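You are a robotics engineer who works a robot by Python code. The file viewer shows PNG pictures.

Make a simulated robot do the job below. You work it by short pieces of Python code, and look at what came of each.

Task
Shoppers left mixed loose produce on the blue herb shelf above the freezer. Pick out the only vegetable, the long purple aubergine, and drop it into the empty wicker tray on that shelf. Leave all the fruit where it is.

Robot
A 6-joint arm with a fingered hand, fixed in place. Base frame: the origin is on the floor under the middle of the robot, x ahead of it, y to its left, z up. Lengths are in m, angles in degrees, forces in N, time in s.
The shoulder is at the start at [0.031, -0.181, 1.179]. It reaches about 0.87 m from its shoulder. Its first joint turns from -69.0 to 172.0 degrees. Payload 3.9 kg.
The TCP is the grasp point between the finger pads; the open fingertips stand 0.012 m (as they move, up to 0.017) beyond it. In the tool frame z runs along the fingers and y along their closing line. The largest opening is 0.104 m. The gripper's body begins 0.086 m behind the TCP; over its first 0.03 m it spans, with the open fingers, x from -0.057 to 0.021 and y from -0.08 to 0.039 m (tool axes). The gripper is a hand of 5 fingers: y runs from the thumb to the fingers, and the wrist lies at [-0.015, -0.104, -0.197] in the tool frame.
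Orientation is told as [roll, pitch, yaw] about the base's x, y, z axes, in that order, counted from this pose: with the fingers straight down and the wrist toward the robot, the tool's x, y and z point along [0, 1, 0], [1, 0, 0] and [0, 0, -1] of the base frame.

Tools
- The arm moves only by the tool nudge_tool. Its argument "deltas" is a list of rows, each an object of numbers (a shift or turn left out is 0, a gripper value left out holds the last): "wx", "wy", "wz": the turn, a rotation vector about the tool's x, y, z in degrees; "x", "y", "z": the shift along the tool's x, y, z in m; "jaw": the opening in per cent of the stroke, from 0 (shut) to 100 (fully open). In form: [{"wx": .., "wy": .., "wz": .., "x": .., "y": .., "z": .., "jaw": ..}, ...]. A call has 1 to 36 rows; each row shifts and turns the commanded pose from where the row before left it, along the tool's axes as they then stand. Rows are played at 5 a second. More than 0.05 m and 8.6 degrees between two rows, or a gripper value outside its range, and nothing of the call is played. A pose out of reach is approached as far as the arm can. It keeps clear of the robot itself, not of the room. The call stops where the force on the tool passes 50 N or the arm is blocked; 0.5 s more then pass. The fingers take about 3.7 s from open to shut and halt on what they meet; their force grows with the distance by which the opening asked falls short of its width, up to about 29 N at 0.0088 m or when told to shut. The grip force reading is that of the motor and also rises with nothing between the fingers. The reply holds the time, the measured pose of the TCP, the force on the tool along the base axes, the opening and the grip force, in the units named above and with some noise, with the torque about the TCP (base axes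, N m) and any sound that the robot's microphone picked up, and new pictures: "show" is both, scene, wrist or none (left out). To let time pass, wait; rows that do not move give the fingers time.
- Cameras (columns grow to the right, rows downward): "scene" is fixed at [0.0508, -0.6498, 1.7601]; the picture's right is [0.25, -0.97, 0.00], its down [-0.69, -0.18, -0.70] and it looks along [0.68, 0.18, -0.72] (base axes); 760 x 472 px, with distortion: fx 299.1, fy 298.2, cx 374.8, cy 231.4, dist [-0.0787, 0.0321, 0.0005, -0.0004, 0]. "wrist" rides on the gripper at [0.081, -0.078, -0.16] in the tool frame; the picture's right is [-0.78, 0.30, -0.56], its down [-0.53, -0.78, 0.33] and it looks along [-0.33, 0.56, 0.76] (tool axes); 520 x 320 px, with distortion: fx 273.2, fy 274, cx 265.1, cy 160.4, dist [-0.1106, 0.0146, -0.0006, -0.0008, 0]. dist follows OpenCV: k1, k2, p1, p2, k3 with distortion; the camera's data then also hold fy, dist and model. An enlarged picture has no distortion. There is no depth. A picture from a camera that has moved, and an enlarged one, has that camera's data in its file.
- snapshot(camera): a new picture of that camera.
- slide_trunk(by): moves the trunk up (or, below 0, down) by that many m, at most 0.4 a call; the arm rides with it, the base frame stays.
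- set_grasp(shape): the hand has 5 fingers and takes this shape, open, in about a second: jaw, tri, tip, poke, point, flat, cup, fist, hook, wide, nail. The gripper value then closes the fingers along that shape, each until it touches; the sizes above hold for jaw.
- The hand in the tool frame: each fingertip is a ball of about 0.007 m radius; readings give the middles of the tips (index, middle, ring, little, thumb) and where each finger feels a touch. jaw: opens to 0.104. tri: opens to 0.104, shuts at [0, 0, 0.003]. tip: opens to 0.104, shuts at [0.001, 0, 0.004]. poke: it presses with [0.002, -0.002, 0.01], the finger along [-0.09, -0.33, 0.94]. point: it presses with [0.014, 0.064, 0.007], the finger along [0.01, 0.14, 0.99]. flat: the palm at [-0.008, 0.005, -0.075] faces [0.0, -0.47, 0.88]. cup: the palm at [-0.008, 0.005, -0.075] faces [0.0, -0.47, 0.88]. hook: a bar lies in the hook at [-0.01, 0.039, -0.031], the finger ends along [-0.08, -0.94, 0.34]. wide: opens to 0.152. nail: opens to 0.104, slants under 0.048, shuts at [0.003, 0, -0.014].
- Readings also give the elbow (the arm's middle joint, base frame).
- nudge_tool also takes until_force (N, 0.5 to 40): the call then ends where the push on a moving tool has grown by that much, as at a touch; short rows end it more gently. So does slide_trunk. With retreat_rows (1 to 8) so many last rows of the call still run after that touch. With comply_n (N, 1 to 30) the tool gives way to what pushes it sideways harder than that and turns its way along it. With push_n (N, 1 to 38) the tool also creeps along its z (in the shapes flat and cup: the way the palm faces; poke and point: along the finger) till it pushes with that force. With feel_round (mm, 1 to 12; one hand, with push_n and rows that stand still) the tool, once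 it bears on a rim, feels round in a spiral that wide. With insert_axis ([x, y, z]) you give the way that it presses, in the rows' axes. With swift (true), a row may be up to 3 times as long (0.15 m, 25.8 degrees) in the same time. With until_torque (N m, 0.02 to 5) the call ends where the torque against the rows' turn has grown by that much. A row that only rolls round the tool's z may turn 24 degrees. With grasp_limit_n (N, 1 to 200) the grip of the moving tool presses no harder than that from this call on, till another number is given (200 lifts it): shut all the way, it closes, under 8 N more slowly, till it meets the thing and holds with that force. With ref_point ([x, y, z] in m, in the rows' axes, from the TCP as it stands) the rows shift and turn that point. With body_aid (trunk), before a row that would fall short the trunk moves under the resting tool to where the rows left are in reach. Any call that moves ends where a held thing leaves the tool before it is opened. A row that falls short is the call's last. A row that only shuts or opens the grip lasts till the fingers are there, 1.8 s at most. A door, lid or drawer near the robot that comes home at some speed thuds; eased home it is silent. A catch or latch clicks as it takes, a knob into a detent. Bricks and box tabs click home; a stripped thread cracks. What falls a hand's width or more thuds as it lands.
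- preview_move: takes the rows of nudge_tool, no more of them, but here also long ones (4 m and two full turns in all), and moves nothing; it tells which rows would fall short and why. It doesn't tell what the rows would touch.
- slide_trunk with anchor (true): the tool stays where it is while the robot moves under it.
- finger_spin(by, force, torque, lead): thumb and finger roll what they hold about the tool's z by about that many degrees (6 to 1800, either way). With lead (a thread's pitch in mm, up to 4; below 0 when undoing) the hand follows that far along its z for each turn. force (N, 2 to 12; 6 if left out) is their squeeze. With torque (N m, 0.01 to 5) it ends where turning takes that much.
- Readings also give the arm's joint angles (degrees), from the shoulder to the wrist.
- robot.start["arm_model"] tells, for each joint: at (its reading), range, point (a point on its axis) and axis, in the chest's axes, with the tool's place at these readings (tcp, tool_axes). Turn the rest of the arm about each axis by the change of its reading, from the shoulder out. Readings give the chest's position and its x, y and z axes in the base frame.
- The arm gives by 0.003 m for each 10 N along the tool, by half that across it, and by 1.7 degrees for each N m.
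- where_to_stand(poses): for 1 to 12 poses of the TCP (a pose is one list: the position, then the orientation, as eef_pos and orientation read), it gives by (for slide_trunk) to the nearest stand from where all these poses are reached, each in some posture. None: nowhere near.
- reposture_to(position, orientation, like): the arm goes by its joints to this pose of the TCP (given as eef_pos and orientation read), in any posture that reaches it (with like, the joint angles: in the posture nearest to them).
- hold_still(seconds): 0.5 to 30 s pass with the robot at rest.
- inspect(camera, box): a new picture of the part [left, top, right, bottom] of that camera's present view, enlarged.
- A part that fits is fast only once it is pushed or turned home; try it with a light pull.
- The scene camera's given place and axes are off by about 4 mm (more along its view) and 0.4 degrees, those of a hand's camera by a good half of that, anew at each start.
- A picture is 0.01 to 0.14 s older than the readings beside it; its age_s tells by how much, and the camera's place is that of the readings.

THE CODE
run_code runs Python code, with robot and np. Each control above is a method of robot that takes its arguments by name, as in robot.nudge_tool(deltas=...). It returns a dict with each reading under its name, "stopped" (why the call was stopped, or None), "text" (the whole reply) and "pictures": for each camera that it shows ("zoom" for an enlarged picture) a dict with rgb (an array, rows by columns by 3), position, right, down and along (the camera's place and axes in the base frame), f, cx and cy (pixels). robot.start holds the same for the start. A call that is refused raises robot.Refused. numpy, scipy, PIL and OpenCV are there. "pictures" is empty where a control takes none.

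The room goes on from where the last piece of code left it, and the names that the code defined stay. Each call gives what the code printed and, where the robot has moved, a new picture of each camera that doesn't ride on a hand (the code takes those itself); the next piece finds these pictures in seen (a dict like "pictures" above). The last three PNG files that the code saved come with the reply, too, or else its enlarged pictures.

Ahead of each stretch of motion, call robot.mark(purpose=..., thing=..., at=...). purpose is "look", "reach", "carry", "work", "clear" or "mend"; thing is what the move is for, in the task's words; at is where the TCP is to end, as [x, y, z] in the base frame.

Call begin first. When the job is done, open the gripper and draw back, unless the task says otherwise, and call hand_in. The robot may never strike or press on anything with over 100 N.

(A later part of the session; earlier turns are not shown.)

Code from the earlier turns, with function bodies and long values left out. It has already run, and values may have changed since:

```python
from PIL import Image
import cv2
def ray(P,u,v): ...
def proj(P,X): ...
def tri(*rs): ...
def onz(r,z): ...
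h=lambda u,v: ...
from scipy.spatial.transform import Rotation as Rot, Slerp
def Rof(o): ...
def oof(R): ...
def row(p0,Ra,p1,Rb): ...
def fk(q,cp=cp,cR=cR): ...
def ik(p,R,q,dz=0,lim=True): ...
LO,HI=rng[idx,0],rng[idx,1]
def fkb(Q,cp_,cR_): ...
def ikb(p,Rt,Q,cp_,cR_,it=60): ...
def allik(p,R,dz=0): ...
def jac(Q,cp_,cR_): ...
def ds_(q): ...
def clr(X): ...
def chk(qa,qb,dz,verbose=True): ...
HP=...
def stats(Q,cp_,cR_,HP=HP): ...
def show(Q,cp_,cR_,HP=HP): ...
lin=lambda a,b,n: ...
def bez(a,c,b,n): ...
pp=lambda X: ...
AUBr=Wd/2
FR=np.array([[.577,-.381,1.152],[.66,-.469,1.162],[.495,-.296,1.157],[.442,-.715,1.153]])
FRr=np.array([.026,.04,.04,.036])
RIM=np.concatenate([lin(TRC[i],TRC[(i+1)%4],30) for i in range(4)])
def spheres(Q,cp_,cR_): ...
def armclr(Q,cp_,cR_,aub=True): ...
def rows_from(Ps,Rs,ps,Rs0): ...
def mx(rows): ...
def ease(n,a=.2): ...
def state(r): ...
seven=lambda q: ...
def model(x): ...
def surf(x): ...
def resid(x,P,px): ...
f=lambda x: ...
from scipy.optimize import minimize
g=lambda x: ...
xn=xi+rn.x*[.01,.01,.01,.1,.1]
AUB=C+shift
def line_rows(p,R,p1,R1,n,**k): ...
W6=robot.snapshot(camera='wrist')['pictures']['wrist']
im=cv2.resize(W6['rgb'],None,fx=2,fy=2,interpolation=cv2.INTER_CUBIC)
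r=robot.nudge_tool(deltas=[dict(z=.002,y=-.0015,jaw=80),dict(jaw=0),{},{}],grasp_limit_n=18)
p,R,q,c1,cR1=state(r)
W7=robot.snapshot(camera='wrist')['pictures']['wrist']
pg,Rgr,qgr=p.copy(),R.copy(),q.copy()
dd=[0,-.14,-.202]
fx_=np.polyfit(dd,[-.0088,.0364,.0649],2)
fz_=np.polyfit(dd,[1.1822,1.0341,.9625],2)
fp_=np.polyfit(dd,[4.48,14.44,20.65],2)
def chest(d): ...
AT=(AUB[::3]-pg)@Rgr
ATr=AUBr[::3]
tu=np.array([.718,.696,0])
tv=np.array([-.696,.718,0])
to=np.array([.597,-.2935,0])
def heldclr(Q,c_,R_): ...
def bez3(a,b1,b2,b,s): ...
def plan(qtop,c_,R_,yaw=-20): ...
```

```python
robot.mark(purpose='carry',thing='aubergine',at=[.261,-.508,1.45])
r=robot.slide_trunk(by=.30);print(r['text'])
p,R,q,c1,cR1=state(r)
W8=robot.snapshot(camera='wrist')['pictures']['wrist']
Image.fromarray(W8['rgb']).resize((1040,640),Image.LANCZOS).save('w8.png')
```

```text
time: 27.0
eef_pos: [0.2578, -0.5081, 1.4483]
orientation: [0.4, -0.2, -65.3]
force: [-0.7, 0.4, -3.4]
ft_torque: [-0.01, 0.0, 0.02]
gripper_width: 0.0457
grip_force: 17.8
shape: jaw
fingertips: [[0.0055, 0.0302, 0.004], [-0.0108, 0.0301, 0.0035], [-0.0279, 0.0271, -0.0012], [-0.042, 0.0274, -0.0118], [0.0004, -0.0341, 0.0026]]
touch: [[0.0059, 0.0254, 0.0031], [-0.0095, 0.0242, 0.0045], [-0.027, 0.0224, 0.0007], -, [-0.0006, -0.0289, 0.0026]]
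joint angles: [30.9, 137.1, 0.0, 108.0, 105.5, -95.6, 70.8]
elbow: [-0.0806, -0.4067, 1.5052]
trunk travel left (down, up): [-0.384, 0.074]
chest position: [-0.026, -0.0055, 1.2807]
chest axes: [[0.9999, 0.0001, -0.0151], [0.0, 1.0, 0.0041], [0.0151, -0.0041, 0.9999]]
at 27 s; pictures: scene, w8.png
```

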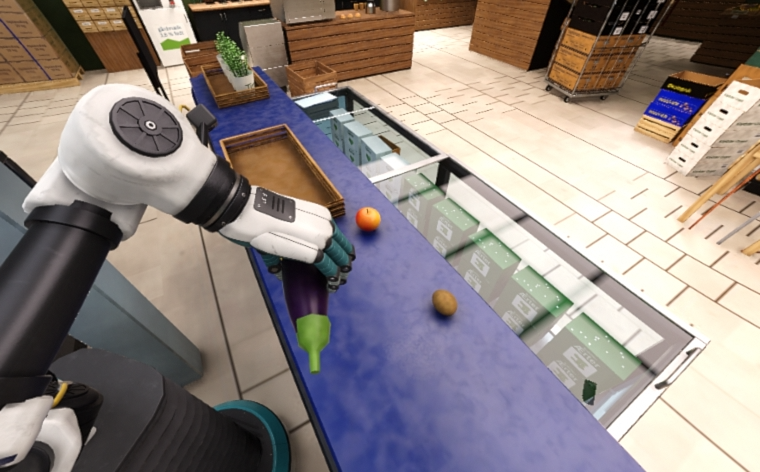

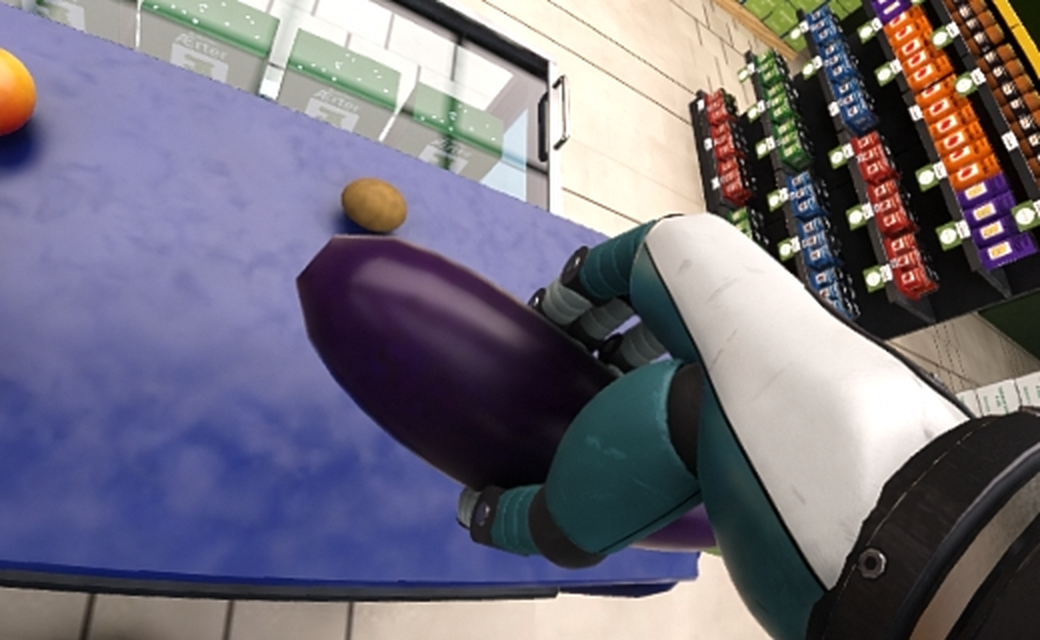

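```python
x,qa_,fv=plan(q,c1,cR1)
sd=np.linspace(0,1,300);Qd=bez3(q,x[:6],x[6:],qa_,sd);ad,Rd,_,_=fkb(Qd,c1,cR1);off=p-ad[0];print('off',off,Rot.from_matrix(R@Rd[0].T).as_rotvec(degrees=True))
dl=np.sqrt((np.linalg.norm(np.diff(ad,axis=0),axis=1)/.04)**2+(np.abs(np.diff(Qd,axis=0)).max(1)/7)**2);L=np.r_[0,np.cumsum(dl)];L/=L[-1]
cands={}
for n in (30,32,34,36):
    Q=bez3(q,x[:6],x[6:],qa_,np.interp(ease(n,.15),L,sd));a,Rq,_,_=fkb(Q,c1,cR1)
    rows=rows_from(a+off,Rq,p,R);cands[n]=(rows,Q)
    print(n,mx(rows),robot.preview_move(deltas=rows)['text'])
show(Q[::3],c1,cR1);print(armclr(Q,c1,cR1,False).min(),heldclr(Q,c1,cR1)[0].min())
```

```text
off [ 0.001 -0.001 -0.003] [ 0.129  0.03  -0.016]
30 (np.float64(0.03499833736976306), np.float64(5.5821059149836145)) every row is in reach
fingertips at the last pose, as now bent (base frame): [[0.744, -0.173, 1.276], [0.739, -0.189, 1.276], [0.73, -0.204, 1.28], [0.723, -0.216, 1.292], [0.683, -0.157, 1.266]]
32 (np.float64(0.03267563769987312), np.float64(5.091530640413137)) every row is in reach
fingertips at the last pose, as now bent (base frame): [[0.744, -0.173, 1.277], [0.738, -0.189, 1.277], [0.73, -0.204, 1.28], [0.723, -0.216, 1.292], [0.683, -0.157, 1.267]]
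34 (np.float64(0.03084655470214867), np.float64(4.867839578507008)) every row is in reach
fingertips at the last pose, as now bent (base frame): [[0.744, -0.173, 1.277], [0.739, -0.189, 1.277], [0.73, -0.204, 1.28], [0.723, -0.217, 1.292], [0.683, -0.157, 1.267]]
36 (np.float64(0.02918069669656395), np.float64(4.646112531252532)) would fall short: row 22, 23, 24, 25, 26, 27, 28, 29, 30, 31, 32, 33, 34, 35 (row 22: joint 2 at its end (1 is at the shoulder); short by 0.009 m and 0.0 degrees; another posture of the arm reaches the last pose; with body_aid the robot looks for a place from which the rows are in reach)
fingertips at the last pose, as now bent (base frame): [[0.744, -0.173, 1.276], [0.738, -0.189, 1.277], [0.73, -0.204, 1.28], [0.722, -0.216, 1.292], [0.683, -0.157, 1.267]]
[ 31. 137. 108. 105. -96.  71.] [ 0.257 -0.508  1.451] [  1.  -0. -65.] sv 0.089 dev 0.000 clr 0.362 low 1.441
[ 38. 128. 108. 101. -98.  67.] [ 0.257 -0.522  1.441] [  5.   0. -60.] sv 0.074 dev 0.016 clr 0.359 low 1.432
[  49.  110.  108.   92. -102.   61.] [ 0.277 -0.541  1.426] [ 13.  -2. -50.] sv 0.040 dev 0.045 clr 0.292 low 1.415
[  59.   92.  105.   80. -106.   53.] [ 0.321 -0.549  1.419] [ 20.  -7. -42.] sv 0.008 dev 0.074 clr 0.203 low 1.403
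[  67.   75.  101.   67. -109.   46.] [ 0.379 -0.543  1.417] [ 25. -11. -37.] sv -0.020 dev 0.100 clr 0.149 low 1.396
[  73.   59.   96.   53. -110.   40.] [ 0.444 -0.522  1.414] [ 28. -13. -34.] sv -0.044 dev 0.121 clr 0.129 low 1.391
[  78.   44.   89.   39. -110.   35.] [ 0.511 -0.485  1.405] [ 28. -12. -32.] sv -0.065 dev 0.132 clr 0.127 low 1.383
[  80.   31.   82.   25. -109.   30.] [ 0.572 -0.435  1.388] [ 27. -10. -31.] sv -0.083 dev 0.128 clr 0.131 low 1.368
[  82.   19.   74.   12. -105.   27.] [ 0.624 -0.374  1.363] [ 23.  -8. -29.] sv -0.094 dev 0.110 clr 0.138 low 1.345
[  83.    7.   65.   -1. -101.   24.] [ 0.665 -0.306  1.334] [ 16.  -7. -27.] sv -0.094 dev 0.078 clr 0.152 low 1.317
[ 83.  -4.  56. -14. -94.  23.] [ 0.695 -0.231  1.303] [  7.  -8. -24.] sv -0.086 dev 0.034 clr 0.175 low 1.284
[ 83. -10.  50. -22. -89.  22.] [ 0.71  -0.178  1.283] [  1. -10. -21.] sv -0.078 dev 0.000 clr 0.194 low 1.263
len 0.6907439380260513 rot 76.91383939934552 sink 0.0
0.0595374877247961 0.08006804711706877
at 27 s; pictures: scene
```

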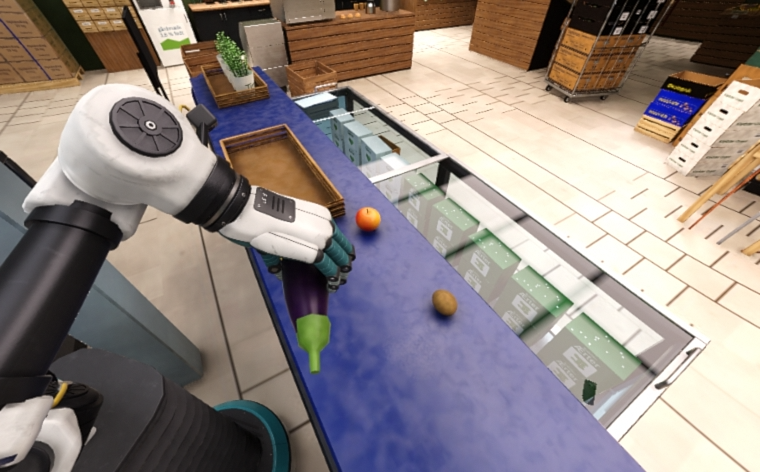

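```python
dv=ds_(Qd);k=np.argmin(np.abs(dv));J=jac(Qd[k],c1,cR1)[0];U,Sv,Vt=np.linalg.svd(J);un=U[:,-1];vn=Vt[-1]
def tw(q1,q2):
    a,R_,_,_=fkb(np.array([q1,q2]),c1,cR1);return np.r_[a[1]-a[0],.25*Rot.from_matrix(R_[1]@R_[0].T).as_rotvec()]
if un@(tw(Qd[k],Qd[k]+10*vn)+tw(Qd[k],Qd[k]-10*vn))>0: un=-un
print(Qd[k],sd[k],'out',un,'null',vn)
def carry_rows(n,bias):
    s=np.interp(ease(n,.15),L,sd);Q=bez3(q,x[:6],x[6:],qa_,s);a,Rq,_,_=fkb(Q,c1,cR1)
    w=np.exp(-((s-sd[k])/.12)**2)[:,None]*bias
    return rows_from(a+off+w*un[:3]/(un[:3]@un[:3]),Rq,p,R)
for bias in (-.002,-.001,0,.001,.002,.003,.004,.006,.008):
    o=[]
    for n in (28,29,30,31,33,36):
        t=robot.preview_move(deltas=carry_rows(n,bias))['text'];o.append('ok' if 'every row' in t else t[t.find('('):][:32])
    print(bias,o)
```

```text
[  61.802   86.957  104.255   76.56  -106.693   51.413] 0.28762541806020064 out [-0.378  0.035 -0.66  -0.061 -0.646  0.017] null [-0.45   0.53   0.021  0.442  0.551  0.135]
-0.002 ['(row 17: joint 2 at its end (1 i', '(row 18: joint 2 at its end (1 i', '(row 19: joint 2 at its end (1 i', '(row 19: joint 2 at its end (1 i', '(row 20: joint 2 at its end (1 i', '(row 22: joint 2 at its end (1 i']
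-0.001 ['(row 17: joint 2 at its end (1 i', '(row 18: joint 2 at its end (1 i', '(row 19: joint 2 at its end (1 i', '(row 19: joint 2 at its end (1 i', '(row 20: joint 2 at its end (1 i', '(row 22: joint 2 at its end (1 i']
0 ['(row 17: joint 2 at its end (1 i', 'ok', 'ok', 'ok', 'ok', '(row 22: joint 2 at its end (1 i']
0.001 ['ok', 'ok', '(row 19: joint 2 at its end (1 i', 'ok', 'ok', '(row 22: joint 2 at its end (1 i']
0.002 ["(row 8: the arm can't take that ", '(row 9: joint 5 at its end (1 is', 'ok', '(row 9: joint 5 at its end (1 is', '(row 10: joint 5 at its end (1 i', "(row 11: the arm can't take that"]
0.003 ["(row 8: the arm can't take that ", "(row 8: the arm can't take that ", '(row 9: joint 5 at its end (1 is', "(row 9: the arm can't take that ", "(row 9: the arm can't take that ", "(row 11: the arm can't take that"]
0.004 ['(row 8: joint 5 at its end (1 is', '(row 8: joint 5 at its end (1 is', '(row 8: joint 5 at its end (1 is', '(row 9: joint 5 at its end (1 is', '(row 9: joint 5 at its end (1 is', '(row 10: joint 5 at its end (1 i']
0.006 ['(row 8: joint 5 at its end (1 is', '(row 8: joint 5 at its end (1 is', '(row 8: joint 5 at its end (1 is', '(row 8: joint 5 at its end (1 is', '(row 9: joint 5 at its end (1 is', '(row 10: joint 5 at its end (1 i']
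0.008 ['(row 7: joint 5 at its end (1 is', '(row 8: joint 5 at its end (1 is', '(row 8: joint 5 at its end (1 is', '(row 8: joint 5 at its end (1 is', '(row 9: joint 5 at its end (1 is', '(row 9: joint 5 at its end (1 is']
at 27 s; pictures: scene
```

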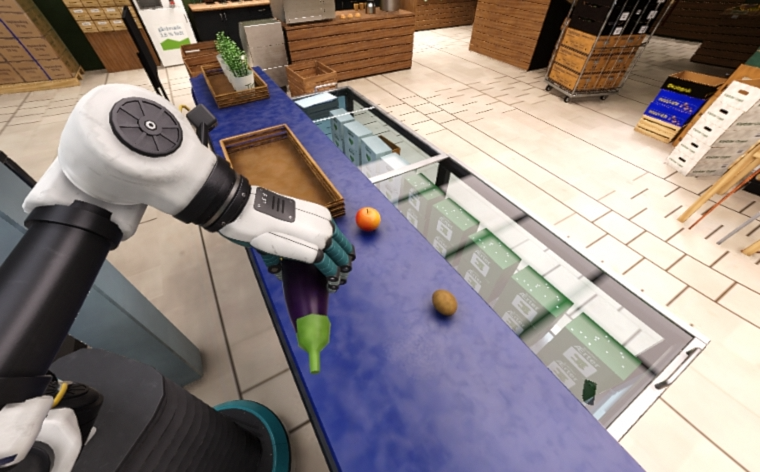

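```python
def cost(w):
    Q1=lin(q,w,14);Q2=lin(w,qa_,12);s1=stats(Q1,c1,cR1);s2=stats(Q2,c1,cR1);Q=np.r_[Q1,Q2[1:]]
    c=s1['len']+s2['len']+.2*(s1['rot']+s2['rot'])+.3*np.radians(np.linalg.norm(np.diff(Q,axis=0),axis=1).sum())
    pen=10*max(0,.065-armclr(Q1,c1,cR1,False).min())**2+10*max(0,.055-armclr(Q2,c1,cR1,False).min())**2+max(0,s1['sink']-.03)**2+max(0,s1['dev'].max()-.15)**2+10*max(0,ds_(w)[0]+.045)**2
    return c+3000*pen
o=minimize(lambda y:cost(y*50),np.array([75,55,94,50,-109,39.])/50,bounds=np.c_[LO+5,HI-5]/50,method='SLSQP',options=dict(maxiter=100,eps=1e-5));qw=o.x*50
show(lin(q,qw,8),c1,cR1);print(armclr(lin(q,qw,14),c1,cR1,False));show(lin(qw,qa_,7),c1,cR1);print(armclr(lin(qw,qa_,12),c1,cR1,False))
```

```text
[ 31. 137. 108. 106. -96.  71.] [ 0.257 -0.507  1.451] [  0.  -0. -65.] sv 0.090 dev 0.000 clr 0.362 low 1.442
[ 38. 126. 106.  97. -98.  66.] [ 0.26  -0.544  1.449] [  6.  -2. -61.] sv 0.071 dev 0.035 clr 0.355 low 1.438
[  44.  114.  103.   89. -100.   61.] [ 0.27  -0.575  1.441] [ 11.  -4. -57.] sv 0.052 dev 0.063 clr 0.317 low 1.427
[  51.  103.  101.   80. -102.   55.] [ 0.29  -0.597  1.429] [ 16.  -6. -54.] sv 0.031 dev 0.080 clr 0.255 low 1.414
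[  58.   92.   98.   72. -104.   50.] [ 0.319 -0.607  1.419] [ 20.  -8. -50.] sv 0.011 dev 0.084 clr 0.202 low 1.401
[  64.   80.   96.   63. -106.   45.] [ 0.356 -0.604  1.413] [ 24. -10. -47.] sv -0.009 dev 0.073 clr 0.162 low 1.393
[  71.   69.   93.   55. -108.   40.] [ 0.397 -0.587  1.416] [ 26. -12. -43.] sv -0.028 dev 0.045 clr 0.142 low 1.393
[  78.   57.   91.   46. -110.   35.] [ 0.44  -0.555  1.429] [ 27. -15. -38.] sv -0.045 dev 0.000 clr 0.141 low 1.404
len 0.2716563784432278 rot 43.628036392994815 sink 0.015578868715597771
[0.32  0.285 0.249 0.214 0.181 0.15  0.123 0.1   0.083 0.071 0.065 0.065 0.069 0.077]
[  78.   57.   91.   46. -110.   35.] [ 0.44  -0.555  1.429] [ 27. -15. -38.] sv -0.045 dev 0.000 clr 0.141 low 1.404
[  79.   46.   84.   35. -106.   33.] [ 0.511 -0.531  1.403] [ 29. -13. -39.] sv -0.063 dev 0.045 clr 0.133 low 1.381
[  79.   34.   77.   23. -103.   31.] [ 0.577 -0.489  1.373] [ 28. -10. -38.] sv -0.078 dev 0.076 clr 0.128 low 1.353
[ 80.  23.  70.  11. -99.  28.] [ 0.633 -0.428  1.342] [ 24.  -9. -36.] sv -0.088 dev 0.087 clr 0.128 low 1.324
[ 81.  11.  63.  -0. -95.  26.] [ 0.676 -0.352  1.314] [ 18.  -8. -32.] sv -0.089 dev 0.079 clr 0.138 low 1.296
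[ 82.   0.  56. -12. -92.  24.] [ 0.702 -0.264  1.293] [ 10.  -8. -27.] sv -0.084 dev 0.049 clr 0.161 low 1.274
[ 83. -11.  49. -24. -88.  22.] [ 0.712 -0.168  1.28 ] [  0. -10. -20.] sv -0.076 dev 0.000 clr 0.197 low 1.260
len 0.5354313313006062 rot 36.21325294487776 sink 0.0
[0.077 0.074 0.072 0.071 0.073 0.078 0.081 0.073 0.075 0.074 0.082 0.105]
at 27 s; pictures: none, as the robot has not moved
```

```python
aw,Rw,_,_=fkb(qw,c1,cR1)
robot.mark(purpose='carry',thing='aubergine',at=[.712,-.168,1.16])
r=robot.reposture_to(position=(aw[0]+off).tolist(),orientation=oof(Rw[0]).tolist(),like=seven(qw));print(r['text'])
p,R,q,c1,cR1=state(r)
if r['stopped'] is None and np.abs(q-qw).max()<6 and r['gripper_width']>.04:
    s=ease(20,.22)[:,None];Q=q+(qa_-q)*s;a,Rq,_,_=fkb(Q,c1,cR1);off=p-fkb(q,c1,cR1)[0][0]
    rows=rows_from(a+off*(1-s),Rq,p,R);t=robot.preview_move(deltas=rows)['text'];print(mx(rows),t,armclr(Q,c1,cR1,False).min(),heldclr(Q,c1,cR1)[0].min())
    if 'every row' in t:
        r=robot.nudge_tool(deltas=rows);print(r['text']);p,R,q,c1,cR1=state(r)
W9=robot.snapshot(camera='wrist')['pictures']['wrist']
im=cv2.resize(W9['rgb'],None,fx=2,fy=2,interpolation=cv2.INTER_CUBIC)
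for X in RIM:
    d=X-W9['position']
    if d@W9['along']/np.linalg.norm(d)>.6: cv2.circle(im,tuple(int(v) for v in proj(W9,X)[0]*2+.5),2,(255,255,0),-1)
Image.fromarray(im).save('w9.png')
```

```text
time: 28.8
eef_pos: [0.4411, -0.5564, 1.426]
orientation: [27.1, -14.9, -37.9]
force: [-0.6, -0.9, -3.2]
ft_torque: [0.03, -0.05, -0.03]
gripper_width: 0.0457
grip_force: 17.5
shape: jaw
fingertips: [[0.0055, 0.0302, 0.004], [-0.0108, 0.0301, 0.0035], [-0.0279, 0.0271, -0.0012], [-0.0422, 0.0259, -0.0122], [0.0017, -0.0337, 0.0034]]
touch: [[0.0057, 0.0262, 0.0027], [-0.0104, 0.0246, 0.0043], [-0.0267, 0.0221, -0.0007], -, [0.0014, -0.0292, 0.0031]]
joint angles: [23.5, 116.6, 0.0, 94.4, 100.8, -55.1, 50.3]
elbow: [-0.0145, -0.4791, 1.4288]
trunk travel left (down, up): [-0.384, 0.074]
chest position: [-0.0267, -0.0056, 1.2787]
chest axes: [[0.9999, 0.0, -0.0155], [0.0, 1.0, 0.0046], [0.0155, -0.0046, 0.9999]]
at 29 s; pictures: scene, w9.png
```

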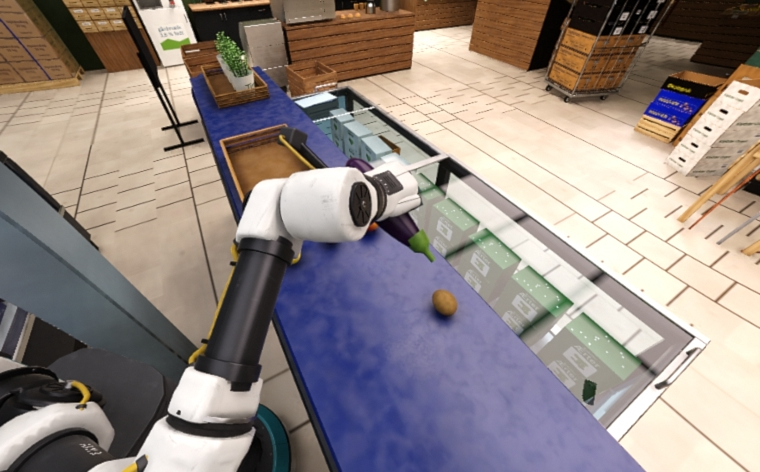

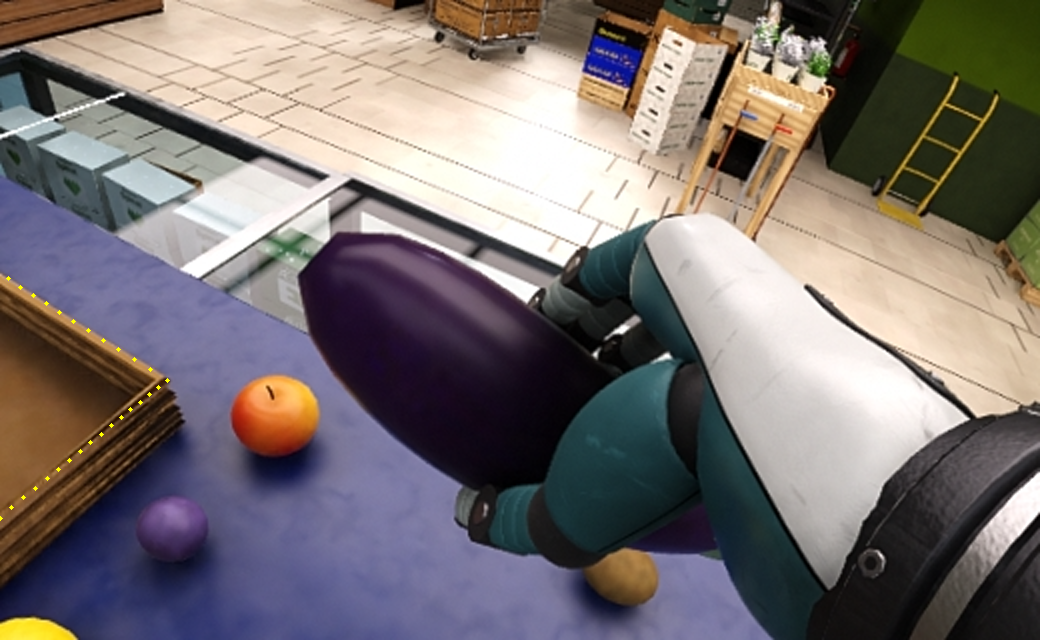

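```python
def inside(pT,Rt):
    S=pT+np.r_[AT,HP[:4]]@Rt.T;r_=np.r_[ATr,np.full(4,.008)]
    u=(S-to)@tu;v=(S-to)@tv
    return min((u-r_-.012).min(),(.121-np.abs(v)-r_).min())
best=[]
for dch in (0,.07):
  c_=c1+[-.008*dch/.07,0,dch]
  for yaw in range(-45,136,15):
    for pitch in (-30,-15,0,15):
      for roll in (-15,0,15):
        Rt=Rof([roll,pitch,yaw])
        for u0 in (.09,.12,.15,.18):
          for v0 in (-.05,-.025,0,.02):
            pT=to+u0*tu+v0*tv+[0,0,1.165];ins=inside(pT,Rt)
            if ins<.008: continue
            qq,e=ikb(pT,Rt,[-30,140,70,110,-30,60],c_,cR1,30)
            if e[0]<1e-3 and qq[0,1]>90: best.append((qq[0,1].round(0),dch,[roll,pitch,yaw],u0,v0,round(ins,3),qq[0].round(0)))
best.sort(key=lambda t:t[0])
for b_ in best[:15]:print(b_)
```

```text
(np.float64(154.0), 0, [-15, -30, 75], 0.09, 0.02, np.float64(0.014), array([-58., 154.,  70.,  65.,  64.,  41.]))
(np.float64(156.0), 0, [-15, -30, 90], 0.09, 0.02, np.float64(0.011), array([-73., 156.,  40.,  61.,  87.,  50.]))
(np.float64(156.0), 0.07, [-15, -30, 75], 0.09, 0.02, np.float64(0.014), array([-67., 156.,  66.,  71.,  65.,  35.]))
(np.float64(157.0), 0, [15, -30, 60], 0.09, 0.02, np.float64(0.014), array([-76., 157.,  37.,  63.,  84.,  80.]))
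(np.float64(157.0), 0, [0, -30, 75], 0.09, 0.02, np.float64(0.018), array([-74., 157.,  38.,  60.,  85.,  66.]))
(np.float64(157.0), 0, [-15, -15, 75], 0.09, 0.02, np.float64(0.016), array([-54., 157.,  69.,  50.,  56.,  51.]))
(np.float64(158.0), 0, [-15, -15, 60], 0.09, 0.02, np.float64(0.008), array([-47., 158.,  84.,  62.,  37.,  48.]))
(np.float64(158.0), 0, [-15, -30, 75], 0.12, 0.02, np.float64(0.014), array([-61., 158.,  65.,  69.,  64.,  43.]))
(np.float64(158.0), 0, [-15, -15, 90], 0.09, 0.02, np.float64(0.01), array([-66., 158.,  46.,  46.,  78.,  52.]))
(np.float64(158.0), 0.07, [-15, -15, 75], 0.09, 0.02, np.float64(0.016), array([-62., 158.,  67.,  57.,  54.,  43.]))
(np.float64(159.0), 0, [15, 0, 15], 0.09, 0.02, np.float64(0.013), array([-49., 159.,  72.,  31.,  35., 128.]))
(np.float64(159.0), 0, [0, -15, 75], 0.09, 0.02, np.float64(0.016), array([-71., 159.,  34.,  46.,  81.,  74.]))
(np.float64(159.0), 0, [-15, -15, 90], 0.09, 0, np.float64(0.01), array([-79., 159.,  21.,  49.,  88.,  60.]))
(np.float64(159.0), 0.07, [-15, -15, 60], 0.09, 0.02, np.float64(0.008), array([-55., 159.,  83.,  74.,  37.,  35.]))
(np.float64(159.0), 0.07, [-15, -30, 75], 0.12, 0.02, np.float64(0.014), array([-71., 159.,  59.,  73.,  66.,  38.]))
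at 29 s; pictures: none, as the robot has not moved
```

```python
def allik2(pT,Rt,c_,R_,m=0):
    Q,e=ikb(pT,Rt,LO+(HI-LO)*np.random.RandomState(1).rand(100,6),c_,R_,50);Q=(Q+180)%360-180;out=[]
    for qq in Q[e<1e-3]:
        if (qq>LO-m).all() and (qq<HI+m).all() and not any(np.abs(qq-o).max()<3 for o in out): out.append(qq)
    return np.array(out)
opts={}
for dch,cl in ((0,.035),(0,.05),(.05,.06)):
    c_=c1+[-.006*dch/.05,0,dch]
    qe=ikb(to+.17*tu+.01*tv+[0,0,1.27],Rof([0,-10,-20]),qa_,c_,cR1)[0][0]
    def cost(w):
        Q1=lin(q,w,20);Q2=lin(w,qe,10);s1=stats(Q1,c_,cR1);s2=stats(Q2,c_,cR1);Q=np.r_[Q1,Q2[1:]]
        c=s1['len']+s2['len']+.2*(s1['rot']+s2['rot'])+.3*np.radians(np.linalg.norm(np.diff(Q,axis=0),axis=1).sum())
        pen=10*max(0,cl-armclr(Q,c_,cR1,False).min())**2+max(0,s1['sink']-.035)**2+max(0,s1['dev'].max()-.17)**2+10*max(0,ds_(w)[0]+.04)**2+max(0,.05-heldclr(Q,c_,cR1)[0].min())**2
        return c+3000*pen
    lo=LO+10;hi=HI-10;lo[4]=-101;hi[1]=35
    o=minimize(lambda y:cost(y*50),np.array([100,20,60,10,-100,25.])/50,bounds=np.c_[lo,hi]/50,method='SLSQP',options=dict(maxiter=100,eps=1e-5));w=o.x*50;opts[dch,cl]=w
    print(dch,cl,o.fun);show(lin(q,w,8),c_,cR1);print(armclr(lin(q,w,16),c_,cR1,False));show(lin(w,qe,4),c_,cR1)
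    aw,Rw,_,_=fkb(w,c_,cR1);print(allik2(aw[0],Rw[0],c_,cR1,3).round(0))
```

```text
0 0.035 2.068231027637203
[ 24. 117.  94. 101. -55.  50.] [ 0.437 -0.555  1.427] [ 27. -15. -38.] sv 0.042 dev 0.000 clr 0.321 low 1.402
[ 33. 105.  92.  90. -62.  46.] [ 0.424 -0.602  1.424] [ 28. -19. -40.] sv 0.031 dev 0.038 clr 0.264 low 1.394
[ 43.  93.  89.  78. -68.  42.] [ 0.424 -0.633  1.412] [ 30. -22. -41.] sv 0.012 dev 0.066 clr 0.203 low 1.380
[ 52.  82.  86.  67. -75.  37.] [ 0.44  -0.647  1.4  ] [ 31. -23. -43.] sv -0.010 dev 0.086 clr 0.154 low 1.367
[ 62.  70.  84.  56. -81.  33.] [ 0.467 -0.64   1.395] [ 31. -23. -42.] sv -0.031 dev 0.094 clr 0.124 low 1.361
[ 72.  58.  81.  45. -88.  29.] [ 0.5   -0.613  1.404] [ 31. -23. -41.] sv -0.049 dev 0.086 clr 0.121 low 1.370
[ 81.  47.  78.  33. -94.  24.] [ 0.529 -0.566  1.431] [ 29. -23. -38.] sv -0.065 dev 0.055 clr 0.142 low 1.397
[  91.   35.   75.   22. -101.   20.] [ 0.546 -0.504  1.474] [ 26. -24. -33.] sv -0.078 dev 0.000 clr 0.180 low 1.440
len 0.3171962689487499 rot 18.517309439079042 sink 0.031856662560090676
[0.197 0.167 0.138 0.111 0.087 0.066 0.05  0.039 0.035 0.036 0.042 0.053 0.068 0.086 0.108 0.132]
[  91.   35.   75.   22. -101.   20.] [ 0.546 -0.504  1.474] [ 26. -24. -33.] sv -0.078 dev 0.000 clr 0.180 low 1.440
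[ 88.  19.  67.   7. -97.  21.] [ 0.636 -0.414  1.407] [ 20. -17. -31.] sv -0.088 dev 0.041 clr 0.166 low 1.379
[ 85.   4.  58.  -9. -92.  21.] [ 0.693 -0.3    1.335] [ 11. -12. -27.] sv -0.087 dev 0.041 clr 0.165 low 1.312
[ 81. -12.  49. -24. -88.  22.] [ 0.712 -0.168  1.27 ] [  0. -10. -20.] sv -0.078 dev 0.000 clr 0.191 low 1.250
len 0.43844192831113105 rot 31.038893510103723 sink 0.0
[[  -6.  132.   63.  -34.   37. -169.]
 [  -4.  143.   80.  133.  -28.   37.]
 [  92.   48.   63. -147.   94. -170.]
 [  91.   35.   75.   22. -101.   20.]]
0 0.05 2.2103344377970844
[ 24. 117.  94. 101. -55.  50.] [ 0.437 -0.555  1.427] [ 27. -15. -38.] sv 0.042 dev 0.000 clr 0.321 low 1.402
[ 35. 105.  91.  89. -62.  45.] [ 0.418 -0.609  1.435] [ 29. -21. -41.] sv 0.031 dev 0.055 clr 0.265 low 1.404
[ 46.  93.  87.  78. -68.  40.] [ 0.413 -0.648  1.43 ] [ 31. -24. -43.] sv 0.012 dev 0.090 clr 0.204 low 1.396
[ 57.  82.  83.  66. -75.  35.] [ 0.425 -0.667  1.422] [ 33. -25. -45.] sv -0.009 dev 0.107 clr 0.158 low 1.387
[ 68.  70.  80.  54. -81.  30.] [ 0.45  -0.664  1.422] [ 34. -26. -45.] sv -0.030 dev 0.108 clr 0.135 low 1.386
[ 79.  58.  76.  43. -88.  25.] [ 0.482 -0.637  1.437] [ 33. -26. -43.] sv -0.048 dev 0.093 clr 0.142 low 1.401
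[ 90.  47.  72.  31. -94.  20.] [ 0.509 -0.589  1.473] [ 31. -26. -40.] sv -0.062 dev 0.058 clr 0.175 low 1.437
[ 101.   35.   69.   20. -101.   15.] [ 0.52  -0.524  1.527] [ 27. -27. -34.] sv -0.072 dev 0.000 clr 0.223 low 1.490
len 0.34247825901058726 rot 24.31410167687647 sink 0.005063584499723994
[0.197 0.167 0.139 0.112 0.089 0.07  0.057 0.05  0.05  0.056 0.068 0.084 0.105 0.13  0.15  0.173]
[ 101.   35.   69.   20. -101.   15.] [ 0.52  -0.524  1.527] [ 27. -27. -34.] sv -0.072 dev 0.000 clr 0.223 low 1.490
[ 94.  19.  62.   5. -97.  18.] [ 0.624 -0.425  1.451] [ 20. -19. -31.] sv -0.082 dev 0.046 clr 0.202 low 1.421
[ 88.   4.  56.  -9. -92.  20.] [ 0.69  -0.304  1.36 ] [ 10. -14. -26.] sv -0.083 dev 0.045 clr 0.182 low 1.336
[ 81. -12.  49. -24. -88.  22.] [ 0.712 -0.168  1.27 ] [  0. -10. -20.] sv -0.078 dev 0.000 clr 0.191 low 1.250
len 0.49254304234526675 rot 32.65074085876946 sink 0.0
[[  -3.  133.   57.  -31.   41. -174.]
 [  -1.  143.   73.  141.  -33.   28.]
 [ 102.   48.   58. -151.   94. -175.]
 [ 101.   35.   69.   20. -101.   15.]]
0.05 0.06 2.034132891238646
[ 24. 117.  94. 101. -55.  50.] [ 0.431 -0.555  1.477] [ 27. -15. -38.] sv 0.042 dev 0.000 clr 0.363 low 1.452
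[ 32. 105.  93.  89. -60.  47.] [ 0.427 -0.591  1.467] [ 28. -19. -39.] sv 0.031 dev 0.031 clr 0.311 low 1.437
[ 40.  93.  92.  78. -65.  44.] [ 0.436 -0.613  1.454] [ 29. -22. -40.] sv 0.012 dev 0.058 clr 0.250 low 1.421
[ 48.  82.  91.  66. -70.  41.] [ 0.456 -0.62   1.444] [ 30. -25. -41.] sv -0.009 dev 0.076 clr 0.198 low 1.408
[ 56.  70.  90.  55. -76.  38.] [ 0.485 -0.611  1.442] [ 31. -27. -41.] sv -0.031 dev 0.084 clr 0.163 low 1.405
[ 64.  58.  88.  44. -81.  35.] [ 0.517 -0.585  1.453] [ 32. -29. -42.] sv -0.052 dev 0.076 clr 0.149 low 1.414
[ 72.  47.  87.  32. -86.  31.] [ 0.546 -0.544  1.477] [ 32. -30. -41.] sv -0.071 dev 0.049 clr 0.156 low 1.437
[ 80.  35.  86.  21. -91.  28.] [ 0.565 -0.489  1.516] [ 31. -32. -40.] sv -0.088 dev 0.000 clr 0.180 low 1.474
len 0.28708488107825786 rot 18.1535903937471 sink 0.03490528462779774
[0.246 0.215 0.186 0.158 0.133 0.111 0.092 0.079 0.069 0.065 0.065 0.069 0.078 0.09  0.106 0.125]
[ 80.  35.  86.  21. -91.  28.] [ 0.565 -0.489  1.516] [ 31. -32. -40.] sv -0.088 dev 0.000 clr 0.180 low 1.474
[ 79.  19.  75.   6. -89.  26.] [ 0.651 -0.413  1.43 ] [ 24. -23. -36.] sv -0.103 dev 0.047 clr 0.167 low 1.396
[ 77.   4.  63. -10. -86.  25.] [ 0.701 -0.301  1.343] [ 13. -16. -29.] sv -0.098 dev 0.047 clr 0.173 low 1.317
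[ 75. -12.  52. -25. -84.  23.] [ 0.712 -0.168  1.27 ] [  0. -10. -20.] sv -0.083 dev 0.000 clr 0.204 low 1.250
len 0.4454344601096041 rot 39.75216436165712 sink 0.0
[[  -5.  132.   71.  -50.   21. -151.]
 [  -2.  133.   94.   73.  -19.   90.]
 [  81.   50.   74. -145.   83. -160.]
 [  80.   35.   86.   21.  -91.   28.]]
at 29 s; pictures: none, as the robot has not moved
```

```python
qe=ikb(to+.17*tu+.01*tv+[0,0,1.27],Rof([0,-10,-20]),qa_,c1,cR1)[0][0]
rs=np.random.RandomState(3);cand=[]
for _ in range(6000):
    w=np.array([rs.uniform(90,125),rs.uniform(-5,28),rs.uniform(35,100),rs.uniform(-25,35),rs.uniform(-102,-85),rs.uniform(-15,35)])
    Q1=lin(q,w,20);ac=armclr(Q1,c1,cR1,False).min()
    if ac<.038:continue
    Q2=lin(w,qe,8);s1=stats(Q1,c1,cR1);s2=stats(Q2,c1,cR1)
    if s1['sink']>.04 or s1['dev'].max()>.18:continue
    cand.append((s1['len']+s2['len']+.25*(s1['rot']+s2['rot'])+.3*np.radians(np.linalg.norm(w-q)+np.linalg.norm(w-qe))-5*ac,ac,s1['dev'].max(),w,s1['a'][-1],s1['R'][-1]))
cand.sort(key=lambda t:t[0]);good=[]
for c_ in cand[:500]:
    if len(allik2(c_[4],c_[5],c1,cR1,3))==1:
        good.append(c_);print(round(c_[0],3),round(c_[1],3),round(c_[2],3),c_[3].round(0),c_[4],oof(c_[5]).round(0))
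        if len(good)>=10:break
print(len(cand),cand[0][0])
```

```text
2.128 0.043 0.139 [104.  26.  58.   6. -96.   5.] [ 0.566 -0.501  1.519] [ 14. -27. -28.]
2.167 0.045 0.155 [106.  26.  54.   0. -97.   4.] [ 0.553 -0.52   1.51 ] [ 11. -23. -31.]
2.227 0.044 0.126 [107.  23.  62.   6. -90.   6.] [ 0.563 -0.473  1.597] [ 18. -40. -29.]
2.233 0.047 0.118 [ 112.   21.   54.    8. -101.   10.] [ 0.559 -0.434  1.57 ] [ 21. -25. -26.]
2.255 0.05 0.099 [112.  24.  66.  16. -98.  10.] [ 0.522 -0.436  1.635] [ 26. -39. -26.]
2.256 0.044 0.158 [108.  22.  47.   7. -85.  11.] [ 0.619 -0.465  1.54 ] [ 23. -29. -31.]
2.276 0.048 0.131 [113.  21.  54.   5. -93.  10.] [ 0.564 -0.45   1.602] [ 23. -33. -30.]
2.288 0.051 0.156 [113.  24.  52.   2. -88.   6.] [ 0.56  -0.501  1.592] [ 18. -35. -32.]
2.311 0.04 0.114 [ 111.   16.   63.   -9. -102.   30.] [ 0.531 -0.427  1.609] [ 36. -24. -52.]
2.317 0.041 0.129 [110.  18.  63. -10. -93.  25.] [ 0.537 -0.454  1.63 ] [ 35. -33. -53.]
1817 2.096564773428795
at 29 s; pictures: none, as the robot has not moved
```

```python
g0=good[0];qw=g0[3]
robot.mark(purpose='carry',thing='aubergine',at=[.712,-.168,1.16])
r=robot.reposture_to(position=g0[4].tolist(),orientation=oof(g0[5]).tolist(),like=seven(qw));print(r['text'])
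p,R,q,c1,cR1=state(r)
def to_tray():
    global r,p,R,q,c1,cR1
    s=ease(20,.22)[:,None];Q=q+(qe-q)*s;a,Rq,_,_=fkb(Q,c1,cR1);off=p-fkb(q,c1,cR1)[0][0]
    rows=rows_from(a+off*(1-s),Rq,p,R);t=robot.preview_move(deltas=rows)['text'];ac=armclr(Q,c1,cR1,False).min();hc=heldclr(Q,c1,cR1)[0].min();print(mx(rows),t,ac,hc)
    if 'every row' in t and ac>.04 and hc>.04:
        r=robot.nudge_tool(deltas=rows);print(r['text']);p,R,q,c1,cR1=state(r)
def wpic(name):
    W=robot.snapshot(camera='wrist')['pictures']['wrist']
    im=cv2.resize(W['rgb'],None,fx=2,fy=2,interpolation=cv2.INTER_CUBIC)
    for X in RIM:
        d=X-W['position']
        if d@W['along']/np.linalg.norm(d)>.6: cv2.circle(im,tuple(int(v) for v in proj(W,X)[0]*2+.5),2,(255,255,0),-1)
    Image.fromarray(im).save(name);return W
if r['stopped'] is None and np.abs(q-qw).max()<8 and r['gripper_width']>.04: to_tray()
W10=wpic('w10.png')
```

```text
Traceback (most recent call last):
  File "code37", line 4, in <module>
    r=robot.reposture_to(position=g0[4].tolist(),orientation=oof(g0[5]).tolist(),like=seven(qw));print(r['text'])
Refused: it found no way there; nothing moved
at 29 s; pictures: scene
```

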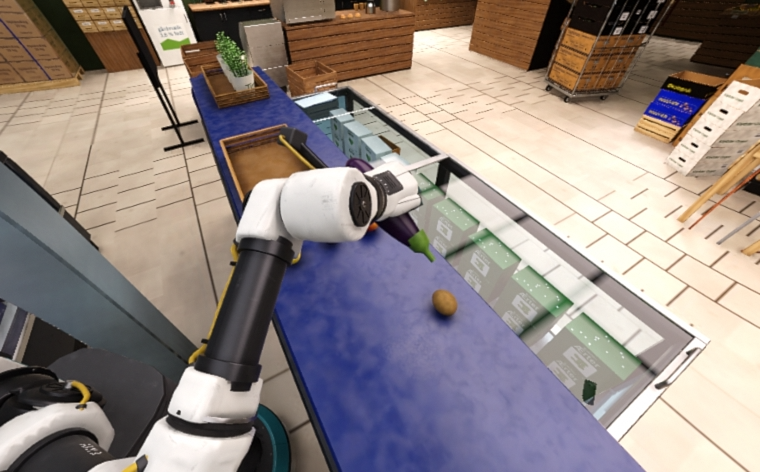

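```python
for g0 in good[:4]:
    print(robot.where_to_stand(poses=[list(g0[4])+list(oof(g0[5]))])['text'],robot.preview_move(deltas=[row(p,R,g0[4],g0[5])])['text'].split('\n')[0])
show(lin(q,good[0][3],12),c1,cR1);print(armclr(lin(q,good[0][3],12),c1,cR1,False))
```

```text
by: 0.0 would fall short: row 1 (row 1: joint 2 at its end (1 is at the shoulder); short by 0.032 m and 3.0 degrees; another posture of the arm reaches the last pose; with body_aid the robot looks for a place from which the rows are in reach)
by: 0.0 would fall short: row 1 (row 1: joint 2 at its end (1 is at the shoulder); short by 0.026 m and 3.0 degrees; another posture of the arm reaches the last pose; with body_aid the robot looks for a place from which the rows are in reach)
by: 0.0 would fall short: row 1 (row 1: joint 2 at its end (1 is at the shoulder); short by 0.055 m and 6.0 degrees; another posture of the arm reaches the last pose; with body_aid the robot looks for a place from which the rows are in reach)
by: 0.0 would fall short: row 1 (row 1: joint 2 at its end (1 is at the shoulder); short by 0.086 m and 6.0 degrees; another posture of the arm reaches the last pose; with body_aid the robot looks for a place from which the rows are in reach)
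[ 24. 117.  94. 101. -55.  50.] [ 0.437 -0.555  1.427] [ 27. -15. -38.] sv 0.042 dev 0.000 clr 0.321 low 1.402
[ 31. 108.  91.  92. -59.  46.] [ 0.424 -0.601  1.435] [ 28. -20. -40.] sv 0.035 dev 0.044 clr 0.283 low 1.405
[ 38. 100.  88.  84. -63.  42.] [ 0.416 -0.64   1.434] [ 29. -24. -42.] sv 0.024 dev 0.079 clr 0.238 low 1.400
[ 45.  92.  84.  75. -66.  38.] [ 0.416 -0.67   1.426] [ 31. -26. -45.] sv 0.010 dev 0.104 clr 0.197 low 1.389
[ 53.  84.  81.  66. -70.  34.] [ 0.425 -0.69   1.414] [ 31. -27. -46.] sv -0.005 dev 0.123 clr 0.163 low 1.377
[ 60.  75.  78.  58. -74.  30.] [ 0.442 -0.698  1.403] [ 31. -27. -47.] sv -0.021 dev 0.134 clr 0.139 low 1.366
[ 67.  67.  75.  49. -77.  25.] [ 0.467 -0.692  1.398] [ 31. -27. -47.] sv -0.035 dev 0.139 clr 0.128 low 1.360
[ 75.  59.  71.  40. -81.  21.] [ 0.495 -0.675  1.401] [ 29. -27. -45.] sv -0.047 dev 0.135 clr 0.131 low 1.363
[ 82.  51.  68.  32. -85.  17.] [ 0.523 -0.645  1.414] [ 27. -26. -42.] sv -0.057 dev 0.122 clr 0.147 low 1.377
[ 89.  42.  65.  23. -88.  13.] [ 0.547 -0.605  1.439] [ 24. -26. -38.] sv -0.064 dev 0.095 clr 0.174 low 1.402
[ 97.  34.  61.  14. -92.   9.] [ 0.563 -0.556  1.474] [ 19. -26. -33.] sv -0.069 dev 0.055 clr 0.208 low 1.437
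[104.  26.  58.   6. -96.   5.] [ 0.566 -0.501  1.519] [ 14. -27. -28.] sv -0.071 dev 0.000 clr 0.244 low 1.481
len 0.45457373101879794 rot 35.145085518096344 sink 0.02921084300537613
[0.197 0.152 0.111 0.076 0.053 0.043 0.047 0.063 0.09  0.125 0.157 0.195]
at 29 s; pictures: scene
```

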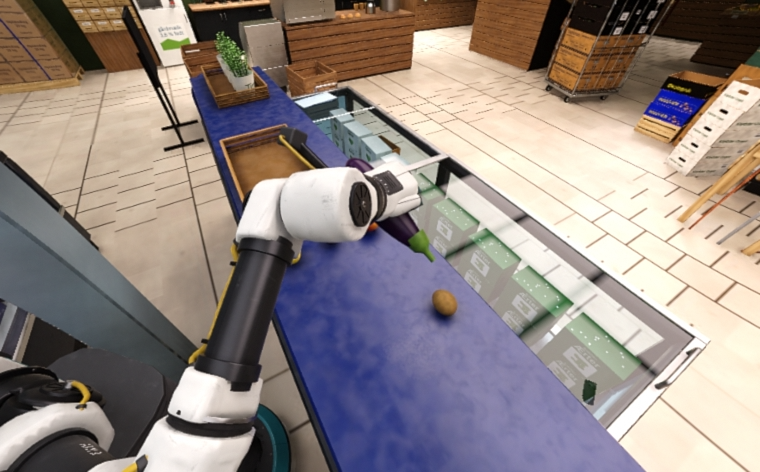

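```python
robot.mark(purpose='carry',thing='aubergine',at=[.712,-.168,1.16])
r=robot.slide_trunk(by=.07);print(r['text']);p,R,q,c1,cR1=state(r)
qe=ikb(to+.17*tu+.01*tv+[0,0,1.27],Rof([0,-8,-20]),qa_,c1,cR1)[0][0];print('qe',qe)
rs=np.random.RandomState(4);cand=[]
for _ in range(8000):
    w=np.array([rs.uniform(75,125),rs.uniform(-5,30),rs.uniform(35,100),rs.uniform(-25,35),rs.uniform(-102,-80),rs.uniform(-15,35)])
    Q1=lin(q,w,20);ac=armclr(Q1,c1,cR1,False).min()
    if ac<.08:continue
    Q2=lin(w,qe,8);s1=stats(Q1,c1,cR1);s2=stats(Q2,c1,cR1)
    if s1['sink']>.03 or s1['dev'].max()>.15:continue
    cand.append((s1['len']+s2['len']+.25*(s1['rot']+s2['rot'])+.3*np.radians(np.linalg.norm(w-q)+np.linalg.norm(w-qe)),ac,s1['dev'].max(),w,s1['a'][-1],s1['R'][-1],s1['sink']))
cand.sort(key=lambda t:t[0]);good=[];top=0
for c_ in cand:
    if c_[1]>top+.003 and len(allik2(c_[4],c_[5],c1,cR1,3))==1:
        top=c_[1];good.append(c_);print(round(c_[0],3),round(c_[1],3),round(c_[2],3),round(c_[6],3),c_[3].round(0),c_[4],oof(c_[5]).round(0))
```

```text
time: 30.2
eef_pos: [0.4401, -0.5571, 1.4945]
orientation: [27.2, -14.8, -38.0]
force: [0.4, 0.5, -4.0]
ft_torque: [-0.02, 0.0, -0.03]
gripper_width: 0.0457
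grip_force: 18.0
shape: jaw
fingertips: [[0.0055, 0.0302, 0.004], [-0.0108, 0.0301, 0.0035], [-0.0279, 0.0271, -0.0012], [-0.0422, 0.0259, -0.0122], [0.0017, -0.0337, 0.0034]]
touch: [[0.006, 0.0258, 0.0032], [-0.0099, 0.0252, 0.004], [-0.027, 0.022, -0.0007], -, [0.0005, -0.0288, 0.0026]]
joint angles: [21.5, 117.1, 0.0, 94.2, 101.2, -54.0, 50.6]
elbow: [-0.0158, -0.4774, 1.5064]
trunk travel left (down, up): [-0.454, 0.004]
chest position: [-0.0289, -0.0068, 1.3501]
chest axes: [[1.0, 0.0, -0.0003], [0.0, 1.0, 0.0051], [0.0003, -0.0051, 1.0]]
qe [ 72.352 -11.723  52.943 -24.407 -84.693  22.907]
2.366 0.086 0.078 0.025 [ 86.  26.  86.  29. -85.  13.] [ 0.592 -0.379  1.621] [ 24. -49. -16.]
2.417 0.095 0.091 0.02 [  99.   16.   80.   -7. -101.   20.] [ 0.532 -0.413  1.653] [ 27. -36. -44.]
2.511 0.117 0.14 0.022 [106.  26.  60.   2. -99.  -5.] [ 0.531 -0.516  1.607] [  4. -28. -23.]
2.629 0.128 0.122 0.015 [ 112.   28.   49.   21. -100.   15.] [ 0.551 -0.468  1.624] [ 33. -20. -26.]
2.847 0.131 0.135 0.0 [ 123.   21.   53.    7. -100.   14.] [ 0.49  -0.44   1.747] [ 31. -34. -33.]
3.266 0.134 0.077 0.0 [120.  27.  87.  28. -87.  13.] [ 0.34  -0.394  1.891] [ 67. -76. -58.]
at 30 s; pictures: scene
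```

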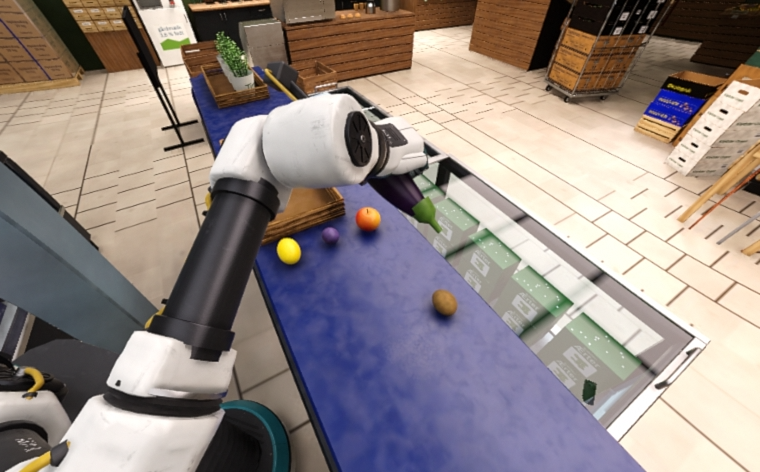

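```python
tries=[np.array(w,float) for w in ([97,25,66,8,-98,5],[101,25,61,6,-98,4])]+[good[i][3] for i in (2,0,1,3)]
robot.mark(purpose='carry',thing='aubergine',at=[.712,-.168,1.16])
for qw in tries:
    s1=stats(lin(q,qw,25),c1,cR1);nsol=len(allik2(s1['a'][-1],s1['R'][-1],c1,cR1,3))
    print(qw.round(0),nsol,round(s1['sink'],3),s1['dev'].max().round(3),armclr(lin(q,qw,25),c1,cR1,False).min().round(3))
    if nsol!=1 or s1['sink']>.045: continue
    try:
        r=robot.reposture_to(position=s1['a'][-1].tolist(),orientation=oof(s1['R'][-1]).tolist(),like=seven(qw))
    except robot.Refused as ex:
        print('refused',ex);continue
    print(r['text']);p,R,q,c1,cR1=state(r)
    if r['stopped'] is None and np.abs(q-qw).max()<8 and r['gripper_width']>.04: to_tray()
    break
W10=wpic('w10.png')
```

```text
[ 97.  25.  66.   8. -98.   5.] 1 0.041 0.121 0.103
refused it found no way there; nothing moved
[101.  25.  61.   6. -98.   4.] 1 0.037 0.129 0.109
refused it found no way there; nothing moved
[106.  26.  60.   2. -99.  -5.] 1 0.022 0.14 0.117
refused it found no way there; nothing moved
[ 86.  26.  86.  29. -85.  13.] 1 0.025 0.078 0.086
refused it found no way there; nothing moved
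[  99.   16.   80.   -7. -101.   20.] 1 0.02 0.091 0.095
refused it found no way there; nothing moved
[ 112.   28.   49.   21. -100.   15.] 1 0.015 0.122 0.128
refused it found no way there; nothing moved
Traceback (most recent call last):
  File "code40", line 15, in <module>
    W10=wpic('w10.png')
        ^^^^
NameError: name 'wpic' is not defined
at 30 s; pictures: scene
```

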